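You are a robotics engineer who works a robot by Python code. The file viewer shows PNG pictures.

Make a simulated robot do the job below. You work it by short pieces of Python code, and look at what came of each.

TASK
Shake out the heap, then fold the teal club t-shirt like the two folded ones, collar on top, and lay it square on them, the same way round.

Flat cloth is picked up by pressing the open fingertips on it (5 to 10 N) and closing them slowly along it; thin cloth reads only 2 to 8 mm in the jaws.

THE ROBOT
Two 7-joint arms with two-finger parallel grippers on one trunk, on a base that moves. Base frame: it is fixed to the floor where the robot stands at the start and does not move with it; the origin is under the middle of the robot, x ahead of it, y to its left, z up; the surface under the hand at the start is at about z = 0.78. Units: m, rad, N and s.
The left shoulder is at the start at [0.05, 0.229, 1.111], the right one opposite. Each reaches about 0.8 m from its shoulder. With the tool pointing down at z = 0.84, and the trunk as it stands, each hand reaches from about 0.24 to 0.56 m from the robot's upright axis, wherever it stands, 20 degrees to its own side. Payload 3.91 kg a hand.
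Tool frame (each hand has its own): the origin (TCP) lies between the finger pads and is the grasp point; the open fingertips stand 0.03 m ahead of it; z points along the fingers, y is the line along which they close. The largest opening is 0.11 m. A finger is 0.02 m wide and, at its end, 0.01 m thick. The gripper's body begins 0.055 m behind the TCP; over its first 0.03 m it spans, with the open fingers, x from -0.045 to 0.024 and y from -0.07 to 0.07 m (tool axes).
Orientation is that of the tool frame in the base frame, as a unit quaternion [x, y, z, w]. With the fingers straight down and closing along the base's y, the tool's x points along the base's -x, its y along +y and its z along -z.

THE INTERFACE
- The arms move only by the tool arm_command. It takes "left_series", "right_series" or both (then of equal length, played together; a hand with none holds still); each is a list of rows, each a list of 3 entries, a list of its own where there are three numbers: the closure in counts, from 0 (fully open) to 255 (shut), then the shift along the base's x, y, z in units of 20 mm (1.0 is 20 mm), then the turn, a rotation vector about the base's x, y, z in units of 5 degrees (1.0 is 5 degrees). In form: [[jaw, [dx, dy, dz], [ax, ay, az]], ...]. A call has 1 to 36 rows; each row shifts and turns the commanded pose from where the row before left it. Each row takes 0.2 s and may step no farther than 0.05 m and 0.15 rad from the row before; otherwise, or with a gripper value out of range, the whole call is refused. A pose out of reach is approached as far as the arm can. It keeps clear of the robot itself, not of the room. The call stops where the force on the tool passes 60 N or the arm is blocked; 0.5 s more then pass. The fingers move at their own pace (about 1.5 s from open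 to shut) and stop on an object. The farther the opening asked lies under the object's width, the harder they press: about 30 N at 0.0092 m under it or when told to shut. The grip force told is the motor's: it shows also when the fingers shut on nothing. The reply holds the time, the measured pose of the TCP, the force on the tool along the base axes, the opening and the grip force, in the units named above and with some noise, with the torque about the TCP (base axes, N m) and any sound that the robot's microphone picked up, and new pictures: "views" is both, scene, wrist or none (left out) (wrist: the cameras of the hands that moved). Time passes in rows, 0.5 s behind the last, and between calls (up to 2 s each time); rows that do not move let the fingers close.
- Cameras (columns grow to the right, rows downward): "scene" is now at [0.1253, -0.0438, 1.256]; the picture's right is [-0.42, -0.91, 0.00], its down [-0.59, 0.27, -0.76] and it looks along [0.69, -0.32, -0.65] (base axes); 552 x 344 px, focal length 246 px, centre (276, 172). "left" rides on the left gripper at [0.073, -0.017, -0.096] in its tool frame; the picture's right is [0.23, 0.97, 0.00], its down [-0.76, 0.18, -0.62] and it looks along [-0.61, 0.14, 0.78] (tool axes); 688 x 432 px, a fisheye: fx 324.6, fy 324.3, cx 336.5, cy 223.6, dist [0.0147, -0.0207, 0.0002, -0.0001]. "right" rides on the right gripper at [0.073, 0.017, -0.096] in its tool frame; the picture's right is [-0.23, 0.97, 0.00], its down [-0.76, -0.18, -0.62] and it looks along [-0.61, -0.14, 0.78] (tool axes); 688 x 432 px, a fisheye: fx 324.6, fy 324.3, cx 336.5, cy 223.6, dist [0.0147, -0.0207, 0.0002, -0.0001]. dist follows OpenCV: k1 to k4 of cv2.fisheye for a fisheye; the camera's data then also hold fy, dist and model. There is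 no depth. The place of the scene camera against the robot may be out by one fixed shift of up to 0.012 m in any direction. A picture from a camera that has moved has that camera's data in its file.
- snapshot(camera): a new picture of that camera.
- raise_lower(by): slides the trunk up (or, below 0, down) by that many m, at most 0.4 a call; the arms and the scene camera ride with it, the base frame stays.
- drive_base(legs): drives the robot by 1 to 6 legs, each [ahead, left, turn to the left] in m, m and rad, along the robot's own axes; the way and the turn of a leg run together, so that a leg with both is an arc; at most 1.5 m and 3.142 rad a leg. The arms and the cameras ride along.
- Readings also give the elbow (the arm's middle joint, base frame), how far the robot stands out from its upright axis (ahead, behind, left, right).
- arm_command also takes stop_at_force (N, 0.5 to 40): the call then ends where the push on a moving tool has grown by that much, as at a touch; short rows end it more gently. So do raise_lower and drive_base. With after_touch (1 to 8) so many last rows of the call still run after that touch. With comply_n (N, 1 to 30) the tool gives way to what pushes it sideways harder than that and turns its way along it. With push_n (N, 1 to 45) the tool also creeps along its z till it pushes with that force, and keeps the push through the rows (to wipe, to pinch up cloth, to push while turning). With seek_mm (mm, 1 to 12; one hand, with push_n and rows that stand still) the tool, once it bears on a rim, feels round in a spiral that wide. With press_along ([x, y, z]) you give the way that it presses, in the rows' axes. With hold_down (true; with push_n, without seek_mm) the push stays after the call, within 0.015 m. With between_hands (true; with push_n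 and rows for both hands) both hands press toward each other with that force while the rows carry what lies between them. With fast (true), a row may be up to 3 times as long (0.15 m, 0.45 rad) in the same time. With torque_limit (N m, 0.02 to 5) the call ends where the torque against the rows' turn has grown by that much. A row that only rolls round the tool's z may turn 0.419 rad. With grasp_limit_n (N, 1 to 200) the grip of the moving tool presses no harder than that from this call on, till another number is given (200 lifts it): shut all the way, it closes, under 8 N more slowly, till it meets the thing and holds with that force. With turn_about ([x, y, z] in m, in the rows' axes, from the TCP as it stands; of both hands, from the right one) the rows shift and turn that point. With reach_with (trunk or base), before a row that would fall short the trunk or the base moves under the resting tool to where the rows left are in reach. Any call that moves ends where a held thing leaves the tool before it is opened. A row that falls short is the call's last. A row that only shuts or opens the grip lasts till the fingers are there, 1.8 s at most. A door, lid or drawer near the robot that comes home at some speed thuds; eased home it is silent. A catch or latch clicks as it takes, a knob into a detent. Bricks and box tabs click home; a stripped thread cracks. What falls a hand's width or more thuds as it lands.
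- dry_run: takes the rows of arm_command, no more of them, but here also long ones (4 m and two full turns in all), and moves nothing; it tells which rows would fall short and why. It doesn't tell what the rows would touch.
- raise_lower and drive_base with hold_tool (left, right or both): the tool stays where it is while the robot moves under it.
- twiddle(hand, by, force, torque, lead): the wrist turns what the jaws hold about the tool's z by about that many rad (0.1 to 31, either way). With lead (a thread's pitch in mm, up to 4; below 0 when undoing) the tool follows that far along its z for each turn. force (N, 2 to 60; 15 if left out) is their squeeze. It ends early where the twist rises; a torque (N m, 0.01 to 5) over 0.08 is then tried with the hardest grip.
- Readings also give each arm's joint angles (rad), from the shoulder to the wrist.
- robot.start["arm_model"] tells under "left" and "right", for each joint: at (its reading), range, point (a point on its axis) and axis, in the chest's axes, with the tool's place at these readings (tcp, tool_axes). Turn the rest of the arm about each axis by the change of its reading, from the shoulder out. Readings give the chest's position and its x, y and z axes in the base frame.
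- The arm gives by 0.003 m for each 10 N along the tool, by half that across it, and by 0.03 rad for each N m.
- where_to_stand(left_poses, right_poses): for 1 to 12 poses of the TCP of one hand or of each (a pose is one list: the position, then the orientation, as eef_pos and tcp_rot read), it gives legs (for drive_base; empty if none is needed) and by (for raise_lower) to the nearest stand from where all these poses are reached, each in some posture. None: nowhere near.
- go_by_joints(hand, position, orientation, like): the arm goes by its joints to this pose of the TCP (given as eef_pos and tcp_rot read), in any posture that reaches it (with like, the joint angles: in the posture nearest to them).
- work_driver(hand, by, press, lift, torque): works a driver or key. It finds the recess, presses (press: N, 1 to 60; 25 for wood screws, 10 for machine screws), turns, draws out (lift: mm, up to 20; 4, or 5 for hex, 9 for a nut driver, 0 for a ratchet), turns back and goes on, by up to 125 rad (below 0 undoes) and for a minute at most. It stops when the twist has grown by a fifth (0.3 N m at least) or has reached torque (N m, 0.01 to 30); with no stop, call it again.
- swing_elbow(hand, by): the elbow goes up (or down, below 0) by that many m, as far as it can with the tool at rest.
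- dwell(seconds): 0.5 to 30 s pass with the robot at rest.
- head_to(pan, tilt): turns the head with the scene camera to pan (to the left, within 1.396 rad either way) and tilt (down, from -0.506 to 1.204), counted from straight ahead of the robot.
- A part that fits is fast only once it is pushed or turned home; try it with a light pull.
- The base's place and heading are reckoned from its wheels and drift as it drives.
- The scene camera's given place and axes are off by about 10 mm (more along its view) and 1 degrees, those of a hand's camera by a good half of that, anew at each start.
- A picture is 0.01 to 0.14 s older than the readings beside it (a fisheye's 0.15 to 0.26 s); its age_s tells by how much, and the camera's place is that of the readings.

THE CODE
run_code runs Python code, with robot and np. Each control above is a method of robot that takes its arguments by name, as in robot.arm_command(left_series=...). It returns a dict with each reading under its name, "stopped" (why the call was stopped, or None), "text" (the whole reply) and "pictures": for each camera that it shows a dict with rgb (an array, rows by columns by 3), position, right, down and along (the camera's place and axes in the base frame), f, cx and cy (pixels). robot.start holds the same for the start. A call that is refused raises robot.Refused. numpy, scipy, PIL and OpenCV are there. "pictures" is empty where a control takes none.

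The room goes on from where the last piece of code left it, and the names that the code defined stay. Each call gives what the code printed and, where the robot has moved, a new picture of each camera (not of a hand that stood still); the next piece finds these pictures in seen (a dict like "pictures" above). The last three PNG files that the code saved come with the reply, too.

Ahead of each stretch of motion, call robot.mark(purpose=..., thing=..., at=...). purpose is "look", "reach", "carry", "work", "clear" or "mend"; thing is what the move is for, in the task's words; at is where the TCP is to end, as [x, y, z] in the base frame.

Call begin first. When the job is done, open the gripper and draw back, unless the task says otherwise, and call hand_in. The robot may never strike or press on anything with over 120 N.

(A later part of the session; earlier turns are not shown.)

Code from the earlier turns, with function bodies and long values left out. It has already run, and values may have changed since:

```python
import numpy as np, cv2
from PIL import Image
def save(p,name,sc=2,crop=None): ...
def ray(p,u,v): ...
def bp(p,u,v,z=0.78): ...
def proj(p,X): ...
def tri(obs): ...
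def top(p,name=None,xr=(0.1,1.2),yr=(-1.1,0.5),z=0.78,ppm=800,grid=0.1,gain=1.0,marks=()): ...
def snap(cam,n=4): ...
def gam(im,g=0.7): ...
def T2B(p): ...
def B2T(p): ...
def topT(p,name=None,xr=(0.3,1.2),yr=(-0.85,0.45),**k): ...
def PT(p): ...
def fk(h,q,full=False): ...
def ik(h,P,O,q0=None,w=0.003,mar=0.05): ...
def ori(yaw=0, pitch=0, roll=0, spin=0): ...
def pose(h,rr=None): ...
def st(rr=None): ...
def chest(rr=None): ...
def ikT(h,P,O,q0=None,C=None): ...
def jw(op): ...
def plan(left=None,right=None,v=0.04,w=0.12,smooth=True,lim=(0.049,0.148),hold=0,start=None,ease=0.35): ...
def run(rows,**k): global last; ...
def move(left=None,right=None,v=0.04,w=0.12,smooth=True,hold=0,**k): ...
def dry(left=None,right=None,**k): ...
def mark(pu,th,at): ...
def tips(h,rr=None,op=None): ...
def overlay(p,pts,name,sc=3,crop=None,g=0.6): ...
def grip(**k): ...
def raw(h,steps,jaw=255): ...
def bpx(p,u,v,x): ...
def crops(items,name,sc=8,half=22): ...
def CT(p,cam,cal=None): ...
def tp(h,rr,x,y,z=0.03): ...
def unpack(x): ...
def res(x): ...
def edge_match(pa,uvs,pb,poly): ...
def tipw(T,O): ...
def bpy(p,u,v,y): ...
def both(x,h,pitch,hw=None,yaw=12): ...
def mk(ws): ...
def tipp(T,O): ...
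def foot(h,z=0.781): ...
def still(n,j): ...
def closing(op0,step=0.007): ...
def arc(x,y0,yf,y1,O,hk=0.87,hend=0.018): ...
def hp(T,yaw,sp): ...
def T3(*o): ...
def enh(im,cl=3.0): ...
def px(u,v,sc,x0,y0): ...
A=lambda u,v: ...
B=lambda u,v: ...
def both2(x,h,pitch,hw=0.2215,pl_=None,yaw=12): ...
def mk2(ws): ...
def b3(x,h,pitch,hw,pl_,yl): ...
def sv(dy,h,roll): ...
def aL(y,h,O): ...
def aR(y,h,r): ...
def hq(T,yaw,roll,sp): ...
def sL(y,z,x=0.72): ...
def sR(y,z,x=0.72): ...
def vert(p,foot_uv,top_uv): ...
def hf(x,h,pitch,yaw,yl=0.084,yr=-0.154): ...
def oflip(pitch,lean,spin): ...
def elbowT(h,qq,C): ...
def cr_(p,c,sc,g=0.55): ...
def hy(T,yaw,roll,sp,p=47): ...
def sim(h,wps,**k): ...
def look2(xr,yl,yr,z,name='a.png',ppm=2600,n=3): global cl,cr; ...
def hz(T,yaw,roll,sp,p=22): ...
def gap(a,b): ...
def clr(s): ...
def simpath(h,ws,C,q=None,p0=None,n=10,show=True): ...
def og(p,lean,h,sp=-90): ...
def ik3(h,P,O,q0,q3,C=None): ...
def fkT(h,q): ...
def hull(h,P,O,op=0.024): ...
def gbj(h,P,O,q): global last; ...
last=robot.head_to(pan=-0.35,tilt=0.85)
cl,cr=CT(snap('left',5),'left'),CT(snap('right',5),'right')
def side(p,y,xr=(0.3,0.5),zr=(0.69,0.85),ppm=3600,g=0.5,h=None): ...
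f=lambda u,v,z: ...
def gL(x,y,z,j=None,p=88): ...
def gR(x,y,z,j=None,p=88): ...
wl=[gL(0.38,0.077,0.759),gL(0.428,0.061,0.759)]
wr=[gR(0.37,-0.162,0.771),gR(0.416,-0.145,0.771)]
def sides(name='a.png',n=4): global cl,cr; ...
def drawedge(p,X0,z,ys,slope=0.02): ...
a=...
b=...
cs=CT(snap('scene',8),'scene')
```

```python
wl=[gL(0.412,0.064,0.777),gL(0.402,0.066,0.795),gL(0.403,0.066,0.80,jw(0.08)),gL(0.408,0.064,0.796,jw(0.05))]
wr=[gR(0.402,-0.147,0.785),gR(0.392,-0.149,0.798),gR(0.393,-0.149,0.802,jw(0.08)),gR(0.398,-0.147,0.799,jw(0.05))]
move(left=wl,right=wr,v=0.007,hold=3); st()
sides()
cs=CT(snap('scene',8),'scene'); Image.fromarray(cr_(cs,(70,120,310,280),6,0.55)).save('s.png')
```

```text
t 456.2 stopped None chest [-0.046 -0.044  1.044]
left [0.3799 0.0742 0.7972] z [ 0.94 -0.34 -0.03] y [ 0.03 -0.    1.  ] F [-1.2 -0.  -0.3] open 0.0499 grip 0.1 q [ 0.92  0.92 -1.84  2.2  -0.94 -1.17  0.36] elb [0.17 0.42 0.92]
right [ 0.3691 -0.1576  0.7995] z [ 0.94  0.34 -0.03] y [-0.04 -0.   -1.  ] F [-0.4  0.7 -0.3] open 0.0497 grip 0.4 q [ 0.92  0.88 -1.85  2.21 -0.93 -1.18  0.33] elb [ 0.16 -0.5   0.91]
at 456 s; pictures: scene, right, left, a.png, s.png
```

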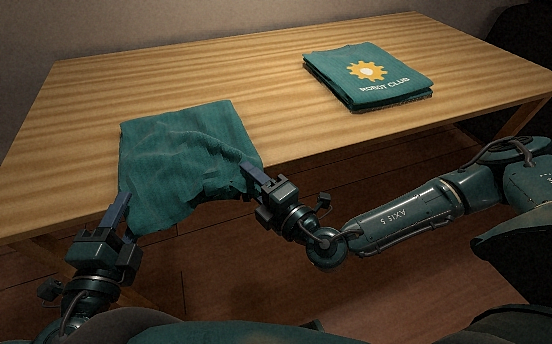

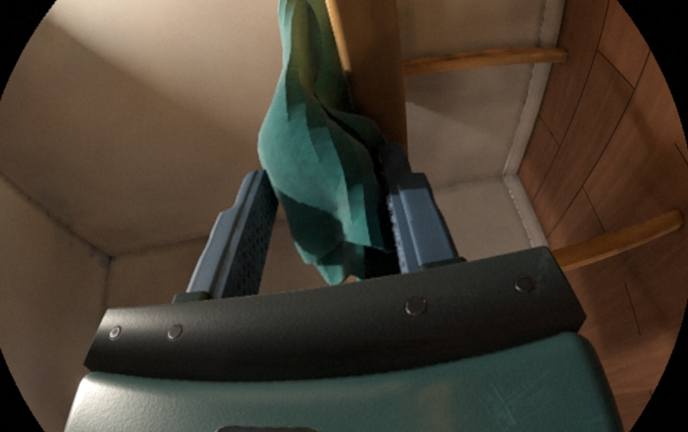

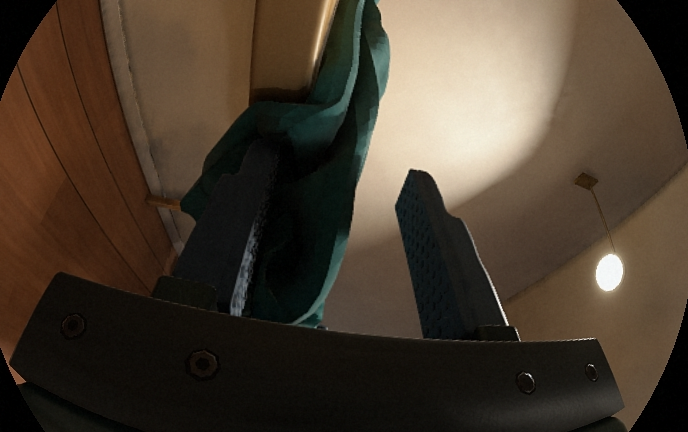

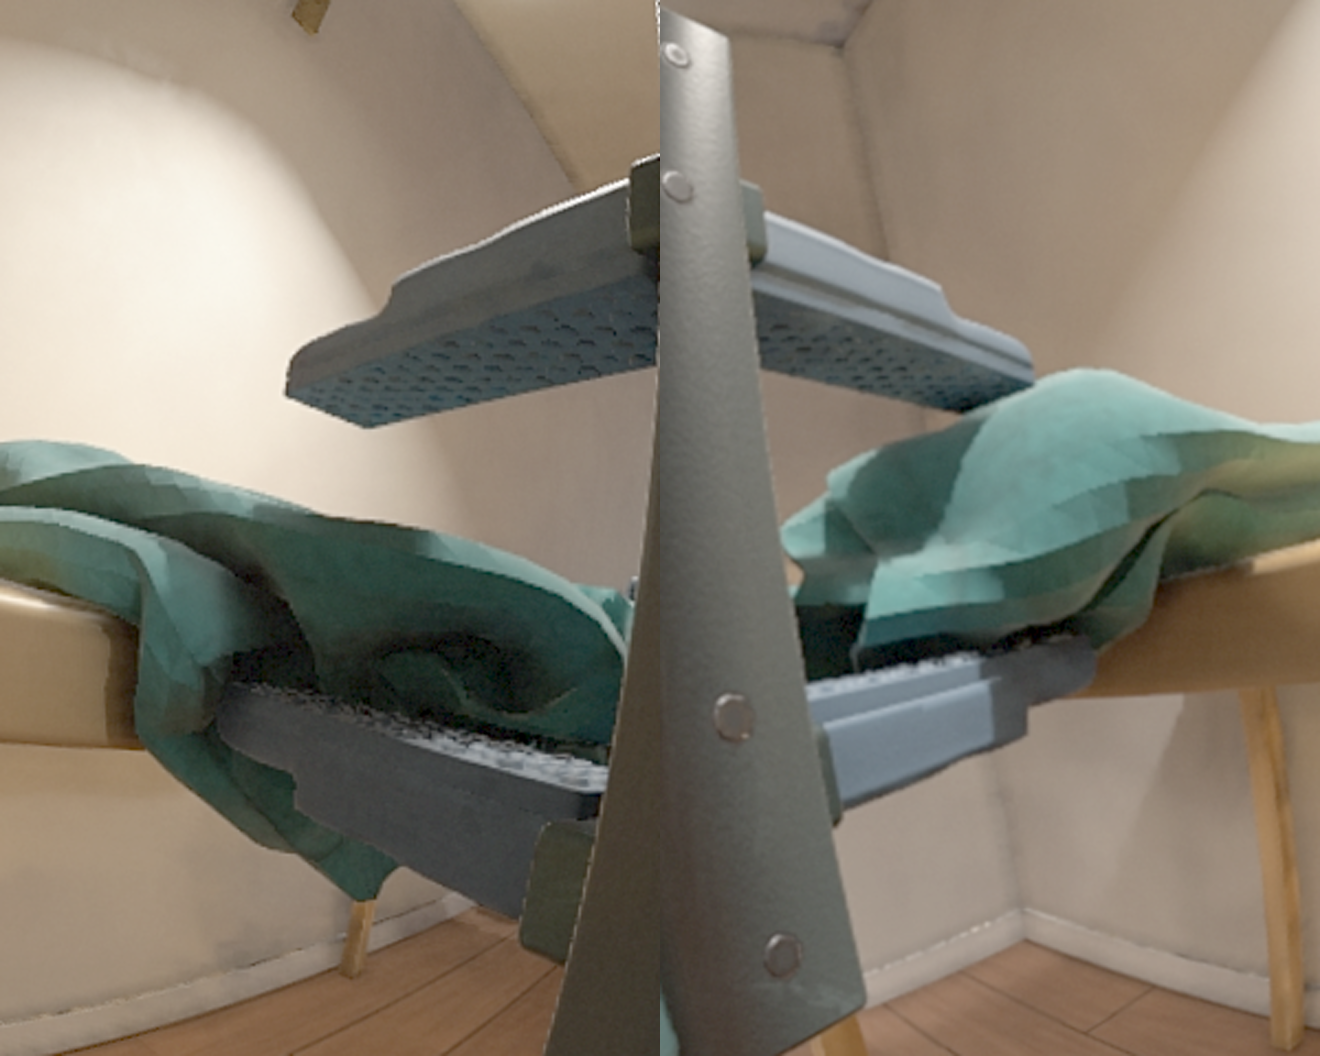

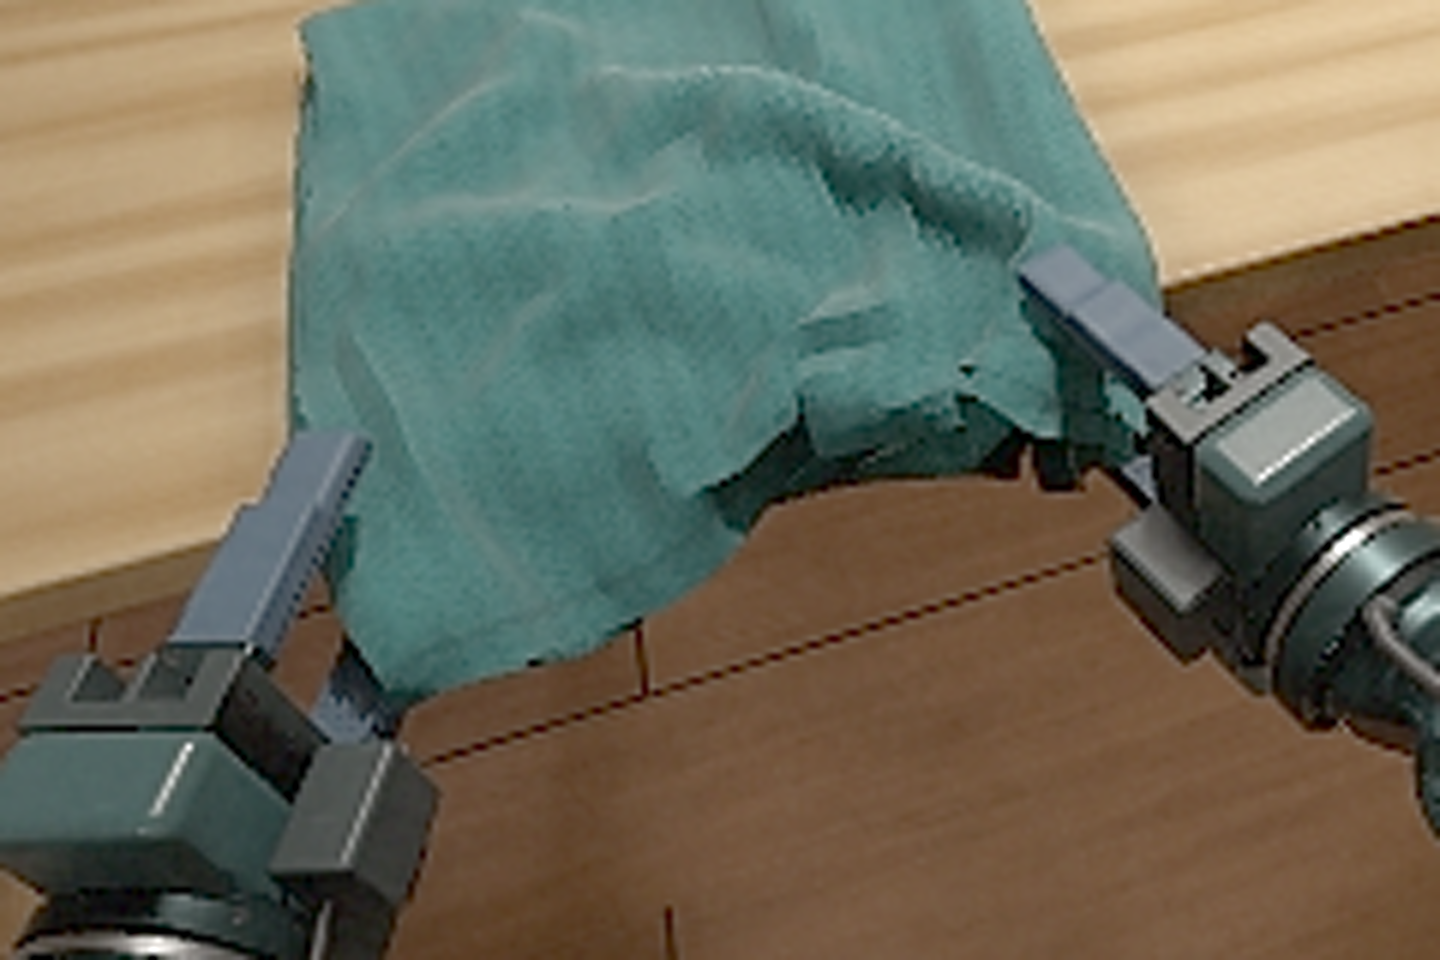

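```python
cl,cr=CT(snap('left',12),'left'),CT(snap('right',12),'right')
a=np.rot90(cr_(cl,(160,60,380,300),5,0.38),1); b=np.rot90(cr_(cr,(260,60,480,300),5,0.42),-1)
Image.fromarray(a.copy()).save('a.png'); Image.fromarray(b.copy()).save('b.png')
```

```text
at 456 s; pictures: a.png, b.png
```

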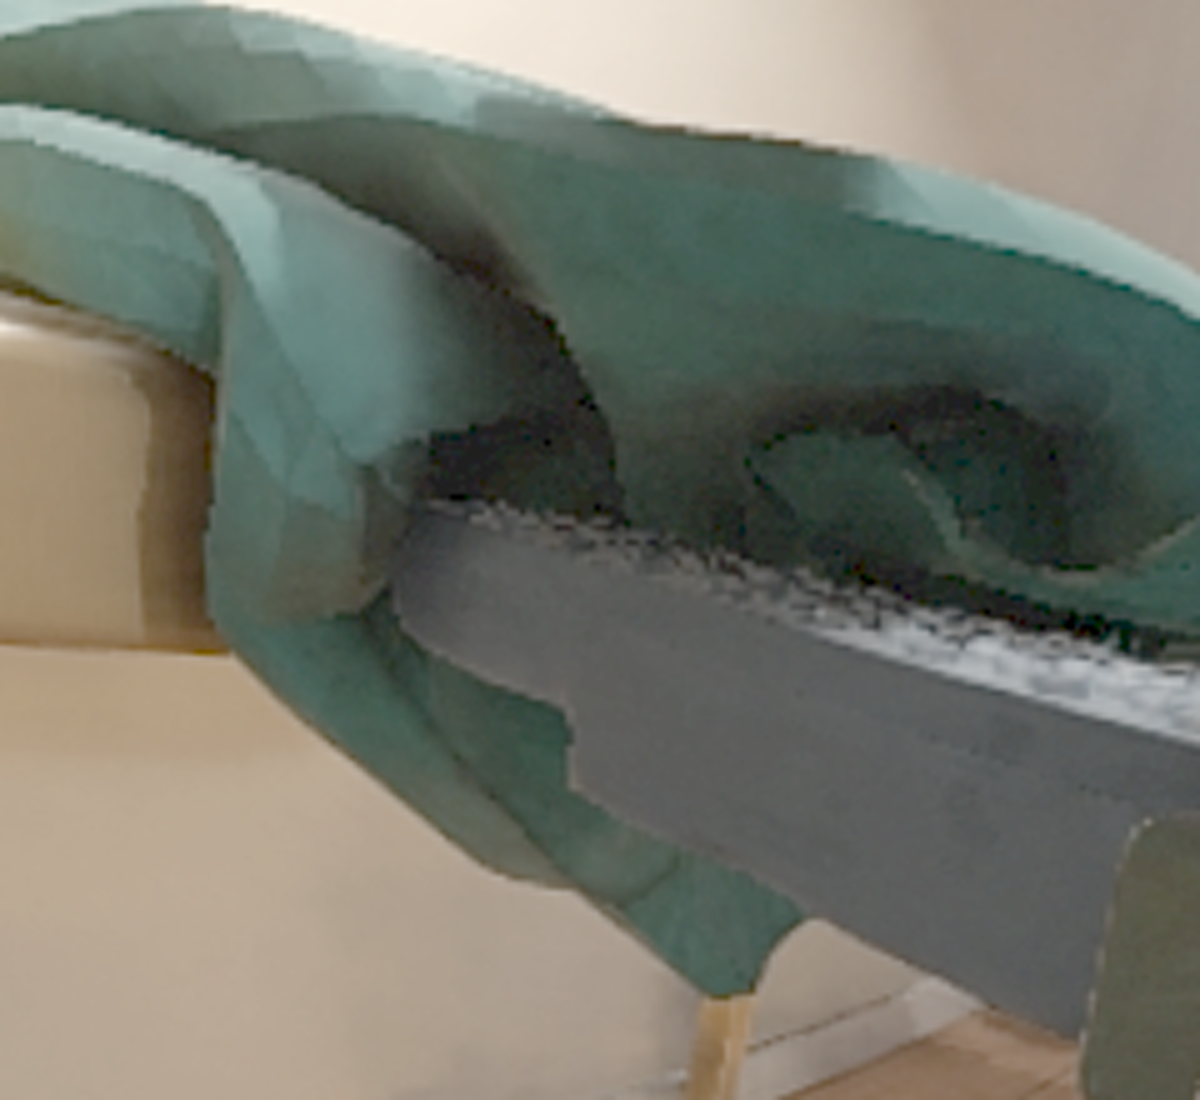

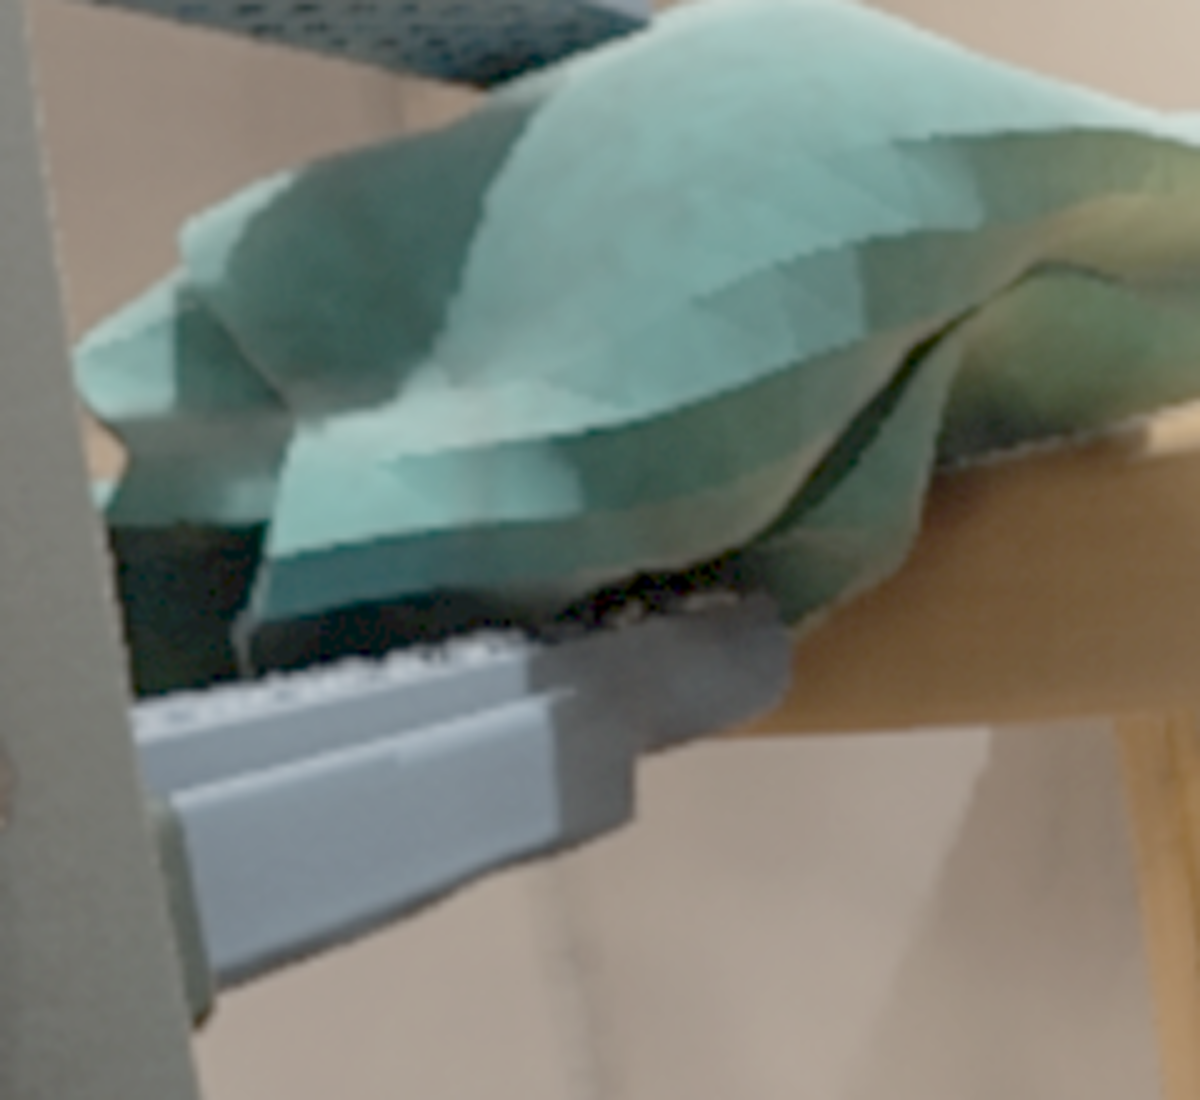

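```python
mark('mend','hem of the teal club t-shirt (lay it level with the shoulders)',gL(0.372,0.052,0.79)[0])
wl=[gL(0.374,0.053,0.797)]; wr=[gR(0.366,-0.137,0.799)]
move(left=wl,right=wr,v=0.009,hold=2); st()
cl,cr=CT(snap('left',8),'left'),CT(snap('right',8),'right')
a=np.rot90(cr_(cl,(160,20,420,320),4,0.4),1); b=np.rot90(cr_(cr,(240,20,500,320),4,0.44),-1)
Image.fromarray(a.copy()).save('a.png'); Image.fromarray(b.copy()).save('b.png')
cs=CT(snap('scene',8),'scene'); Image.fromarray(cr_(cs,(70,120,310,280),6,0.55)).save('s.png')
```

```text
t 457.7 stopped None chest [-0.046 -0.044  1.043]
left [0.3458 0.0628 0.7986] z [ 0.94 -0.34 -0.04] y [ 0.04 -0.    1.  ] F [-1.4 -0.1 -0.2] open 0.0499 grip 0.1 q [ 0.88  0.89 -1.89  2.28 -0.98 -1.27  0.3 ] elb [0.17 0.41 0.9 ]
right [ 0.3377 -0.1467  0.8001] z [ 0.94  0.34 -0.03] y [-0.04 -0.   -1.  ] F [ 0.1  0.5 -0.1] open 0.0495 grip 0.0 q [ 0.88  0.86 -1.89  2.28 -0.97 -1.27  0.27] elb [ 0.16 -0.5   0.9 ]
at 458 s; pictures: scene, right, left, a.png, b.png, s.png
```

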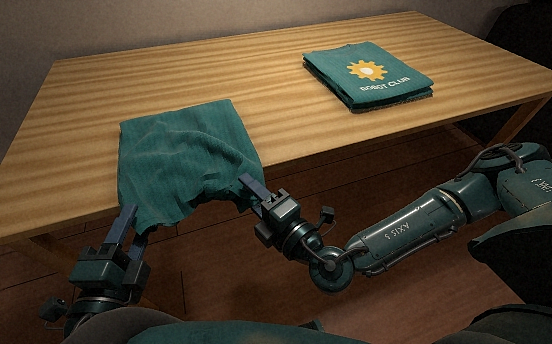

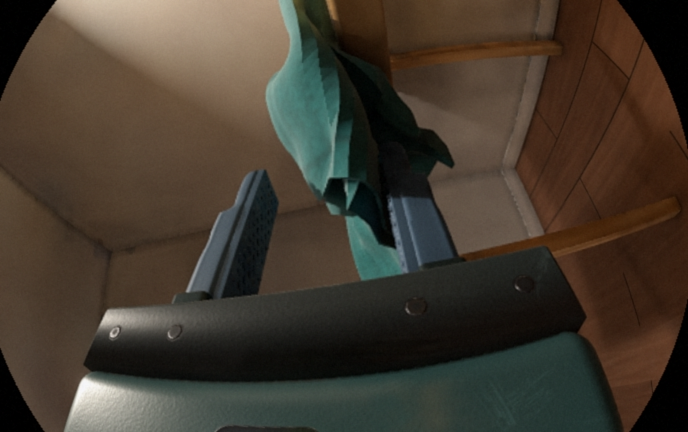

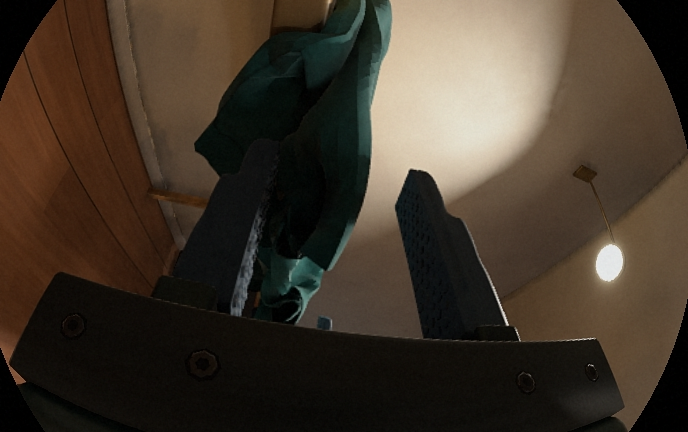

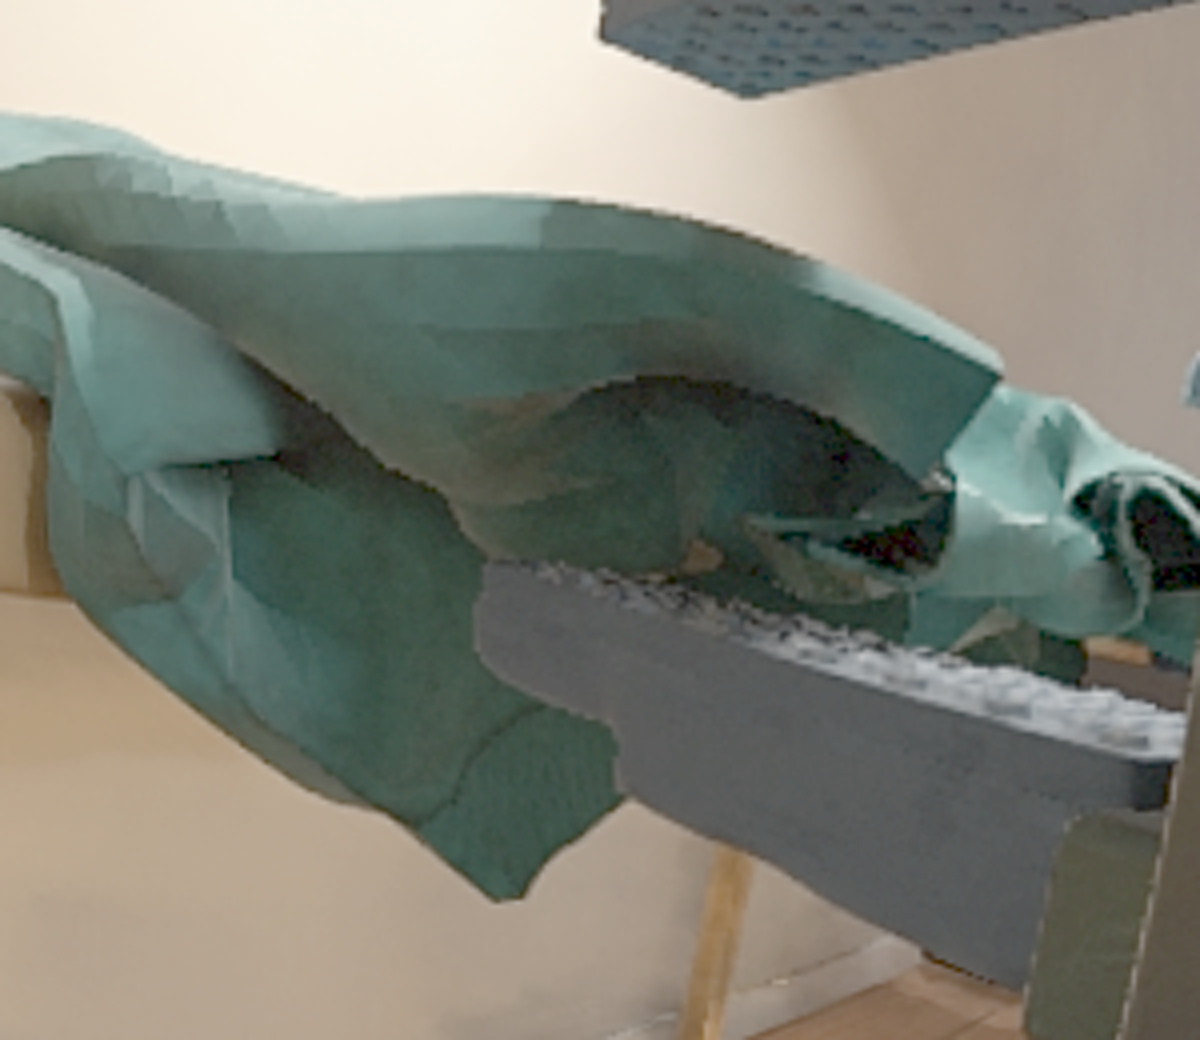

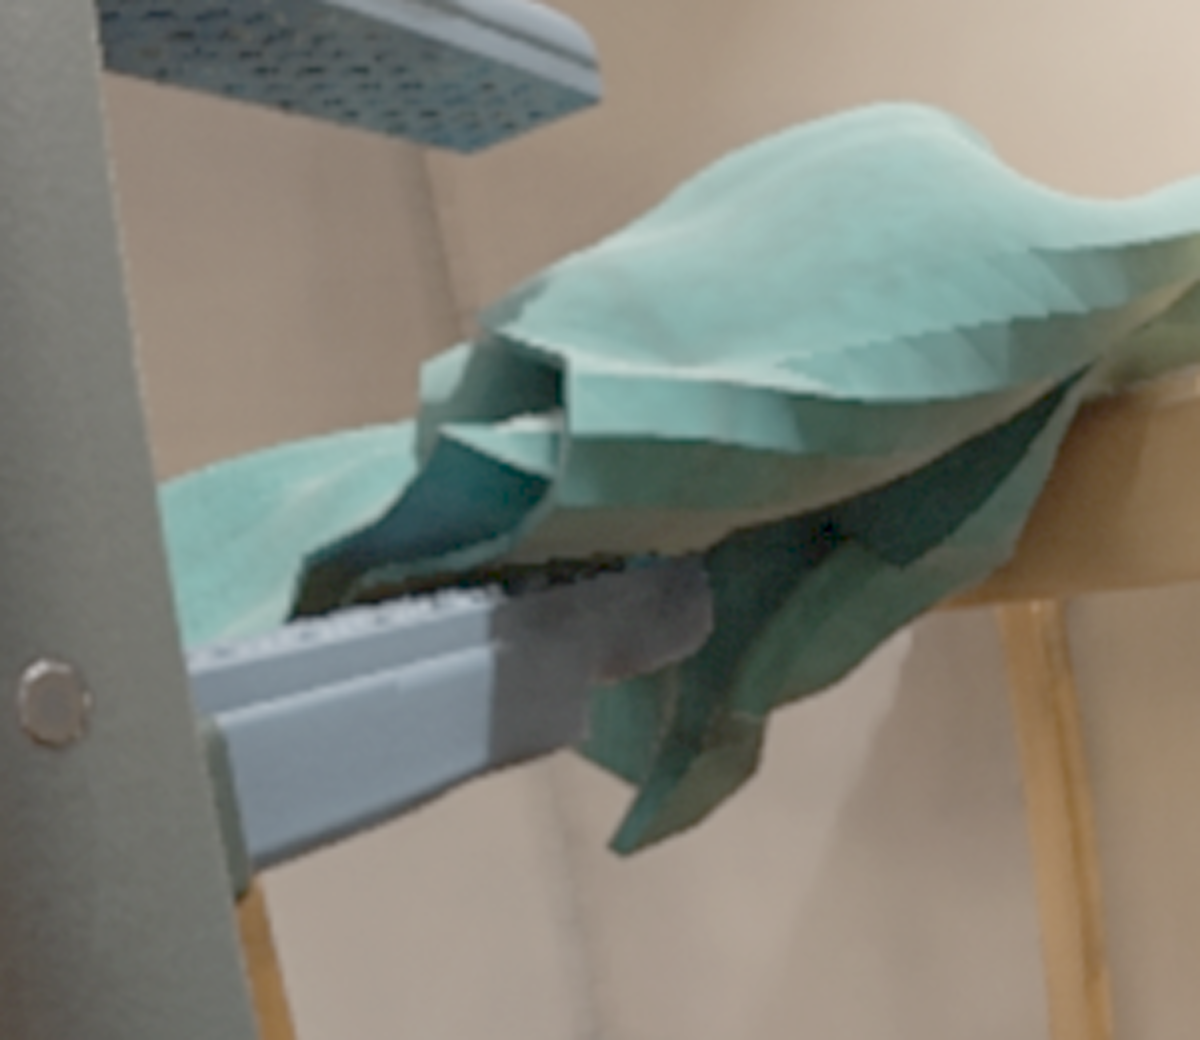

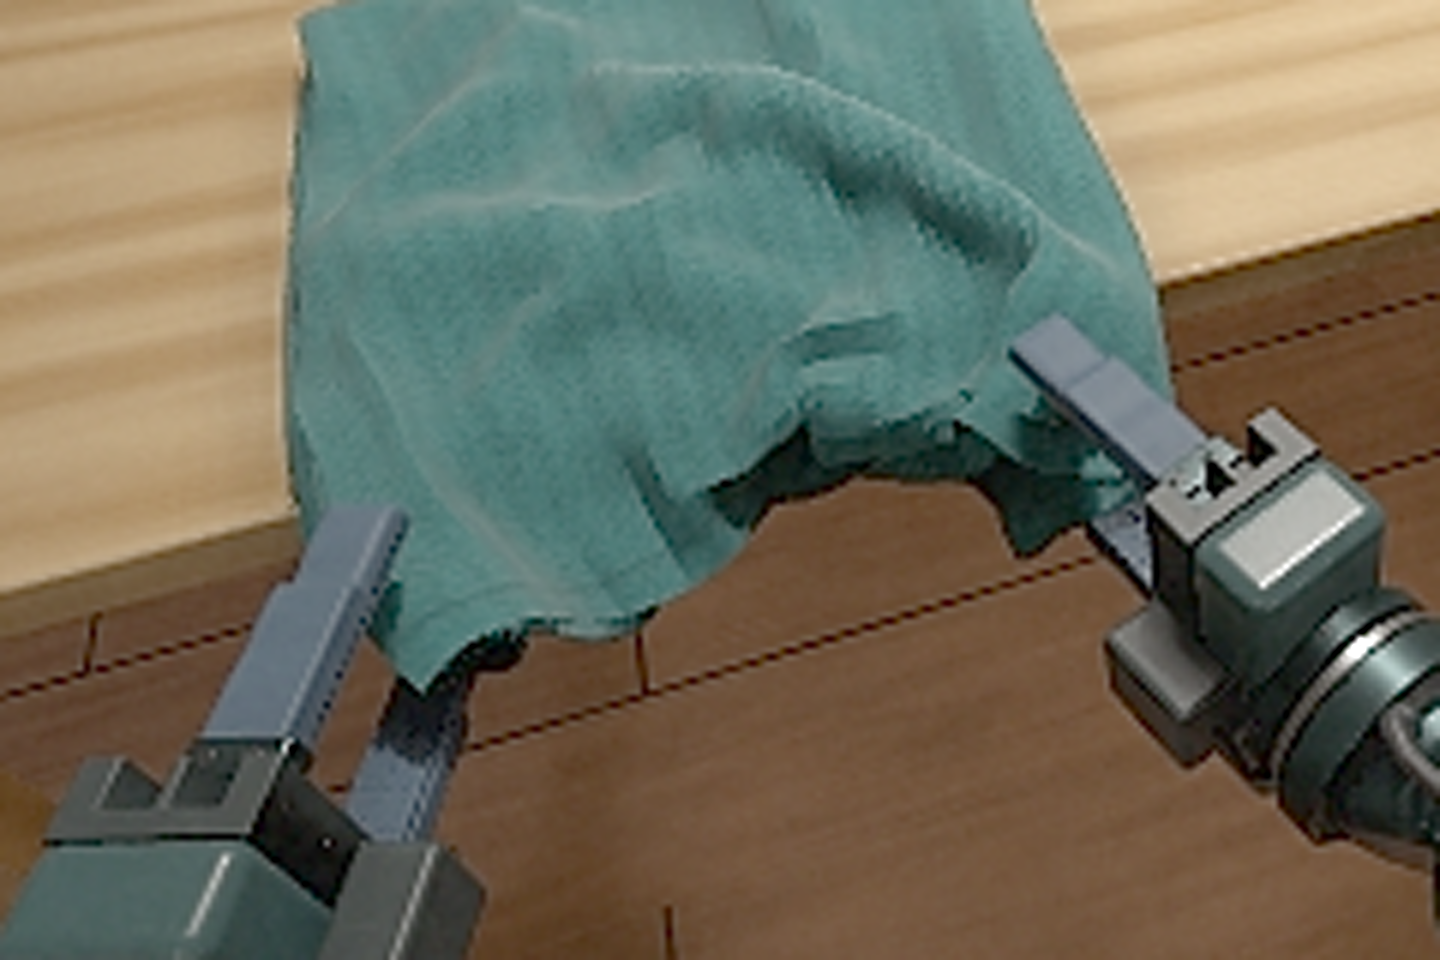

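```python
grip(left=255,right=255); st()
def both(x,z,p,yl=0.058,yr=-0.141,dx=0.006): return gL(x+dx/2,yl,z,p=p),gR(x-dx/2,yr,z,p=p)
UP=[both(0.43,0.875,78),both(0.525,0.965,68),both(0.63,1.05,60),both(0.722,1.088,58)]
DN=[both(0.712,1.052,58),both(0.61,0.97,64),both(0.51,0.885,74),both(0.435,0.83,84)]
for i,h in enumerate(('left','right')): simpath(h,[w[i] for w in UP+DN],None if False else B2T(last['chest position']))
dry([w[0] for w in UP],[w[1] for w in UP],v=0.03)
cl,cr=CT(snap('left',4),'left'),CT(snap('right',4),'right')
a=np.rot90(cr_(cl,(200,20,460,320),2.5,0.4),1); b=np.rot90(cr_(cr,(200,20,460,320),2.5,0.44),-1)
Image.fromarray(np.hstack([a,b]).copy()).save('a.png')
```

```text
t 459.0 stopped None chest [-0.046 -0.044  1.043]
left [0.3459 0.0629 0.7985] z [ 0.94 -0.34 -0.04] y [ 0.04 -0.    1.  ] F [-1.4 -0.1 -0.4] open 0.0044 grip 29.8 q [ 0.88  0.89 -1.89  2.28 -0.98 -1.27  0.3 ] elb [0.17 0.41 0.9 ]
right [ 0.3378 -0.1467  0.8   ] z [ 0.94  0.34 -0.03] y [-0.04 -0.   -1.  ] F [ 0.1  0.7 -0.1] open 0.0044 grip 30.2 q [ 0.88  0.86 -1.89  2.28 -0.97 -1.27  0.28] elb [ 0.16 -0.5   0.9 ]
    left [0.41 0.07 0.88] [ 1.21  0.95 -1.72  2.38 -0.32 -1.11  0.14] [0.19 0.43 0.97] err 0.000 jump 0.07
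    left [0.5  0.07 0.98] [ 1.6   0.87 -1.61  2.11  0.46 -0.9  -0.13] [0.22 0.41 1.05] err 0.000 jump 0.08
    left [0.61 0.07 1.06] [ 1.83  0.64 -1.59  1.54  1.13 -0.8  -0.64] [0.26 0.35 1.11] err 0.000 jump 0.07
    left [0.7  0.07 1.1 ] [ 1.81  0.34 -1.49  0.87  1.47 -0.8  -1.16] [0.29 0.27 1.12] err 0.000 jump 0.09
    left [0.69 0.07 1.07] [ 1.77  0.41 -1.53  1.03  1.38 -0.75 -1.03] [0.29 0.29 1.1 ] err 0.000 jump 0.02
    left [0.59 0.07 0.98] [ 1.61  0.72 -1.57  1.73  0.72 -0.75 -0.39] [0.25 0.38 1.05] err 0.000 jump 0.09
    left [0.49 0.07 0.89] [ 1.23  0.88 -1.54  2.13 -0.04 -0.9  -0.01] [0.2  0.41 0.97] err 0.000 jump 0.08
    left [0.41 0.07 0.83] [ 0.91  0.92 -1.61  2.24 -0.66 -1.03  0.18] [0.17 0.42 0.92] err 0.000 jump 0.06
    right [ 0.4  -0.15  0.88] [ 1.19  0.94 -1.72  2.39 -0.33 -1.14  0.13] [ 0.19 -0.51  0.97] err 0.000 jump 0.07
    right [ 0.5  -0.15  0.98] [ 1.59  0.87 -1.59  2.13  0.45 -0.93 -0.13] [ 0.22 -0.5   1.05] err 0.000 jump 0.08
    right [ 0.6  -0.15  1.06] [ 1.81  0.64 -1.56  1.56  1.1  -0.83 -0.62] [ 0.26 -0.44  1.1 ] err 0.000 jump 0.07
    right [ 0.7  -0.15  1.1 ] [ 1.81  0.35 -1.48  0.92  1.42 -0.82 -1.11] [ 0.29 -0.36  1.11] err 0.000 jump 0.08
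    right [ 0.69 -0.15  1.07] [ 1.76  0.42 -1.52  1.07  1.34 -0.76 -0.99] [ 0.29 -0.38  1.1 ] err 0.000 jump 0.02
    right [ 0.58 -0.15  0.98] [ 1.59  0.72 -1.55  1.75  0.7  -0.78 -0.38] [ 0.25 -0.46  1.05] err 0.000 jump 0.09
    right [ 0.48 -0.15  0.89] [ 1.22  0.87 -1.53  2.15 -0.04 -0.93 -0.01] [ 0.21 -0.5   0.97] err 0.000 jump 0.08
    right [ 0.4  -0.15  0.83] [ 0.9   0.9  -1.62  2.25 -0.67 -1.06  0.17] [ 0.17 -0.5   0.91] err 0.000 jump 0.06
16 rows
every row is in reach
at 459 s; pictures: scene, right, left, a.png
```

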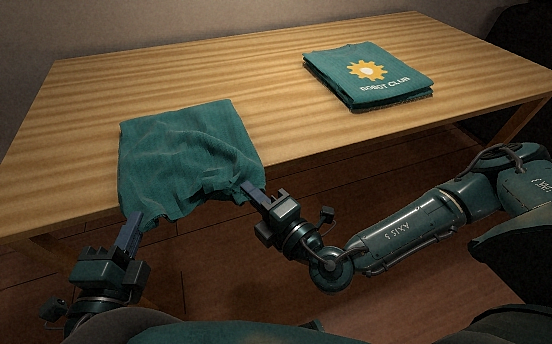

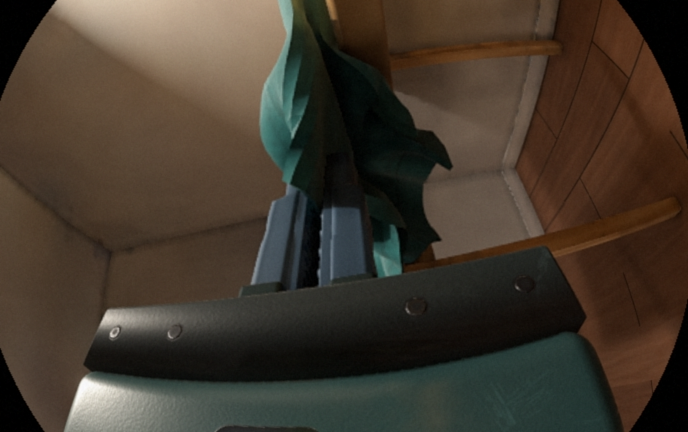

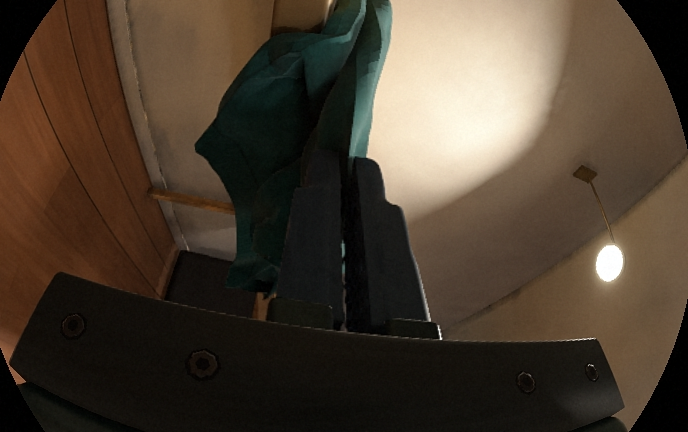

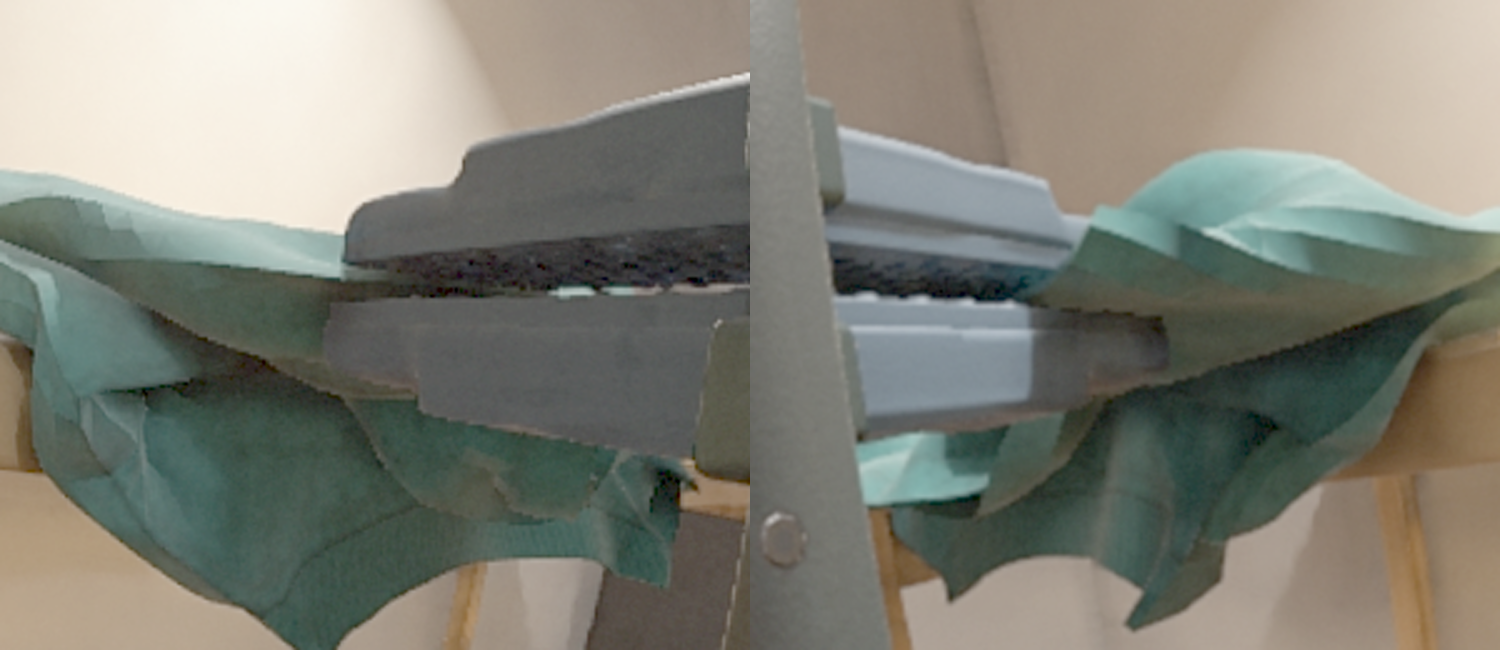

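```python
YY=dict(yl=0.067,yr=-0.151)
UP=[both(0.425,0.875,78,0.062,-0.146),both(0.52,0.968,68,**YY),both(0.63,1.052,60,**YY),both(0.722,1.086,58,**YY)]
move(left=[w[0] for w in UP],right=[w[1] for w in UP],v=0.03,hold=1); st()
cs=CT(snap('scene',8),'scene'); Image.fromarray(cr_(cs,(70,0,330,240),4.5,0.55)).save('s.png')
top(dict(cs,rgb=gam(cs['rgb'],0.6)),'t.png',xr=(0.3,0.85),yr=(-0.3,0.2),z=0.787,ppm=1500,grid=0.05);
```

```text
t 463.1 stopped None chest [-0.046 -0.044  1.043]
left [0.7008 0.077  1.1   ] z [ 0.8  -0.34 -0.5 ] y [ 0.53 -0.    0.85] F [-0.6 -0.3 -0.4] open 0.0044 grip 29.8 q [ 1.81  0.39 -1.5   0.92  1.45 -0.8  -1.14] elb [0.29 0.28 1.11]
right [ 0.6958 -0.1619  1.1008] z [ 0.8   0.34 -0.5 ] y [-0.53  0.   -0.85] F [-0.3  0.6 -0.7] open 0.0042 grip 29.6 q [ 1.82  0.35 -1.5   0.9   1.48 -0.8  -1.15] elb [ 0.29 -0.36  1.12]
at 464 s; pictures: scene, right, left, s.png, t.png
```

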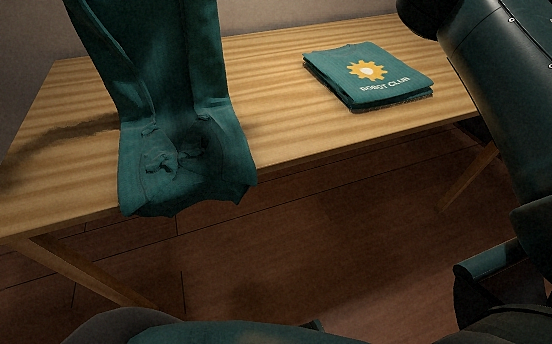

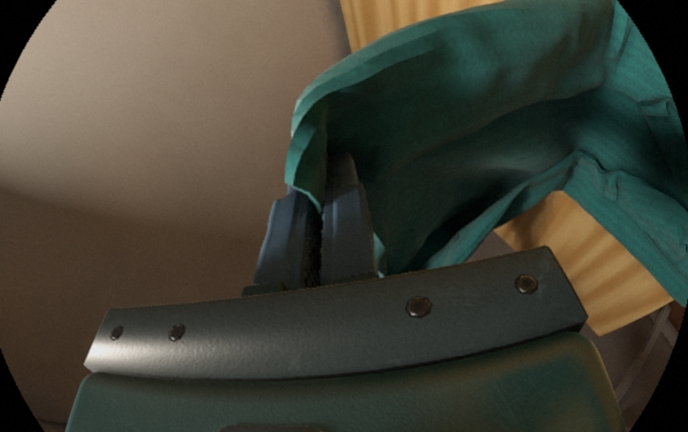

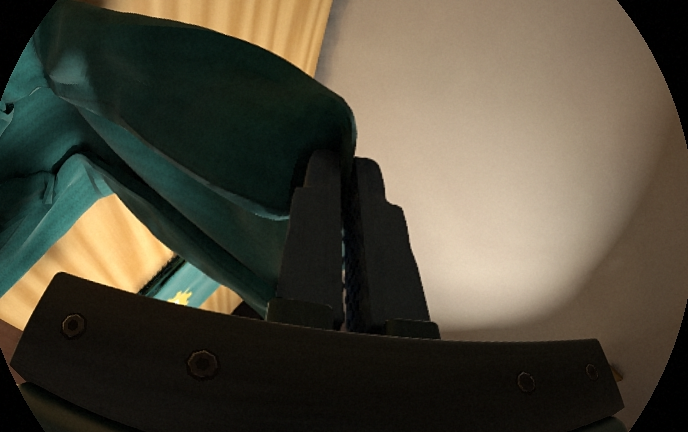

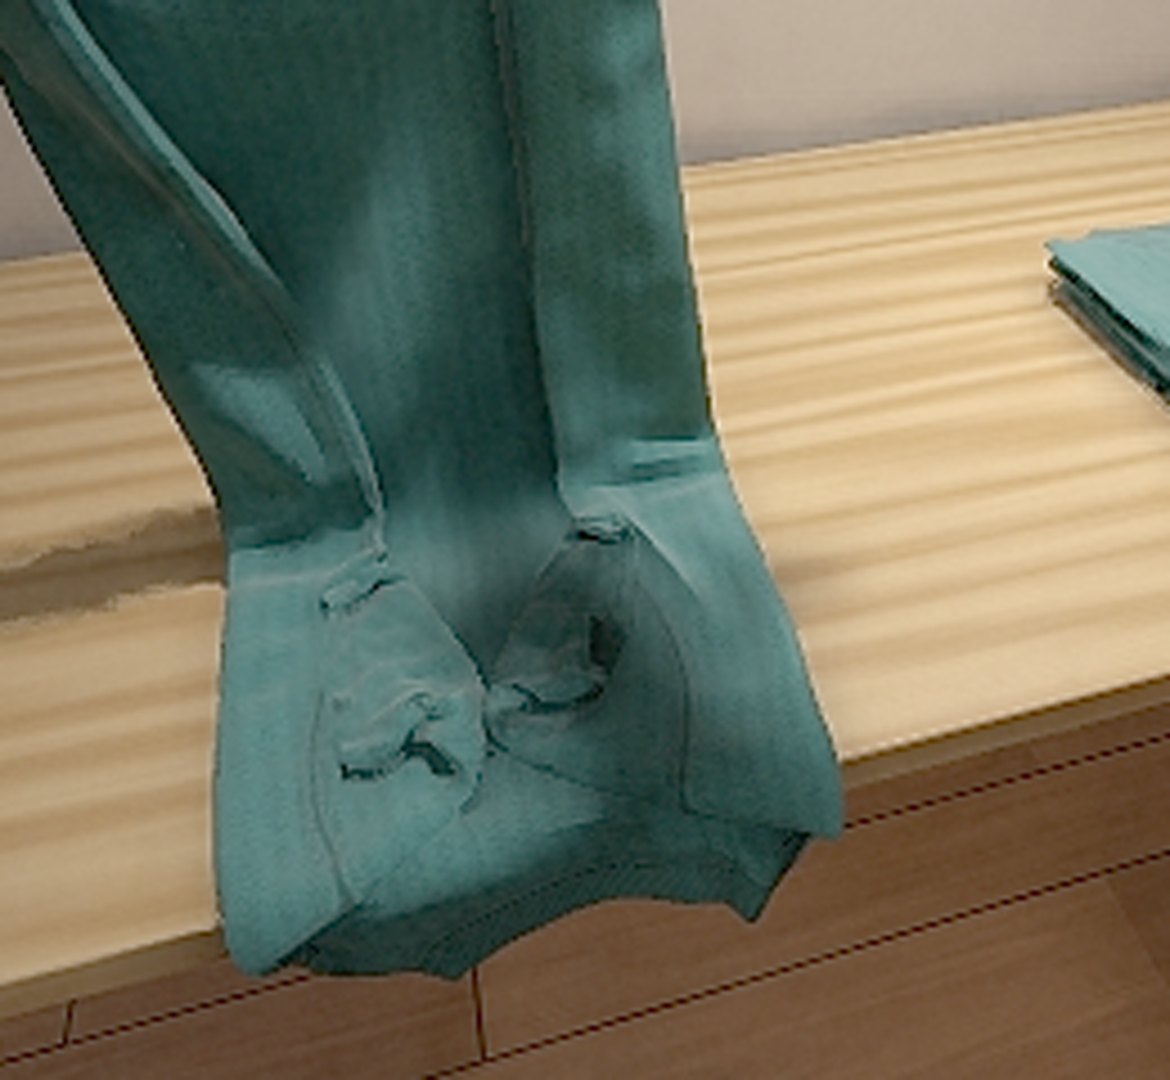

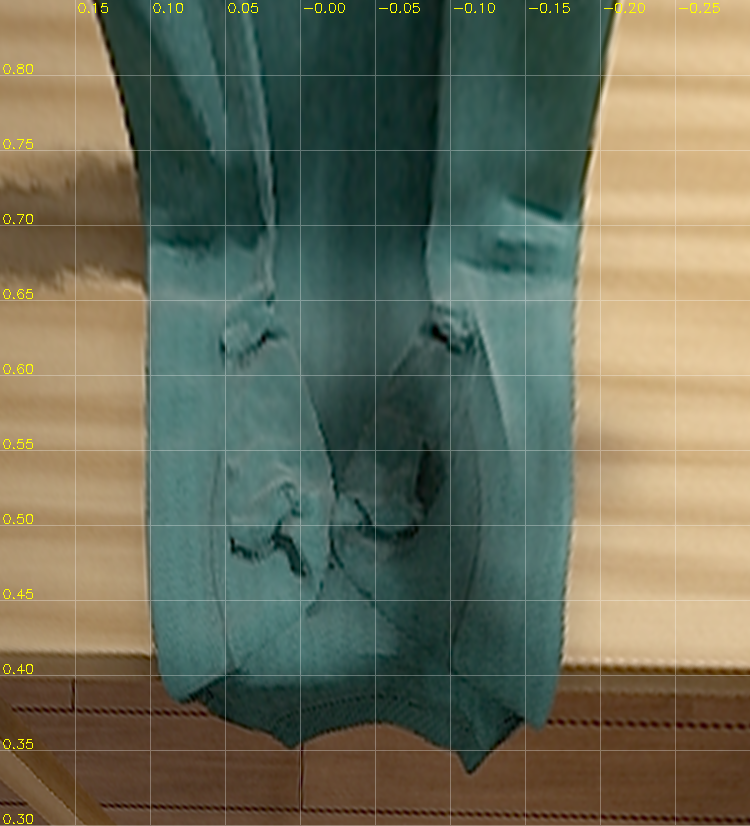

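```python
cl,cr=CT(snap('left',8),'left'),CT(snap('right',8),'right')
a=np.rot90(cr_(cl,(0,0,420,340),3,0.42),1); b=np.rot90(cr_(cr,(268,0,688,340),3,0.48),-1)
Image.fromarray(a.copy()).save('a.png'); Image.fromarray(b.copy()).save('b.png')
print(cl['position'],cr['position'],cs['position'])
```

```text
[0.64647595 0.16282056 1.11413616] [ 0.62810794 -0.26070786  1.11706809] [ 0.06548783 -0.09322557  1.17620741]
at 464 s; pictures: a.png, b.png
```

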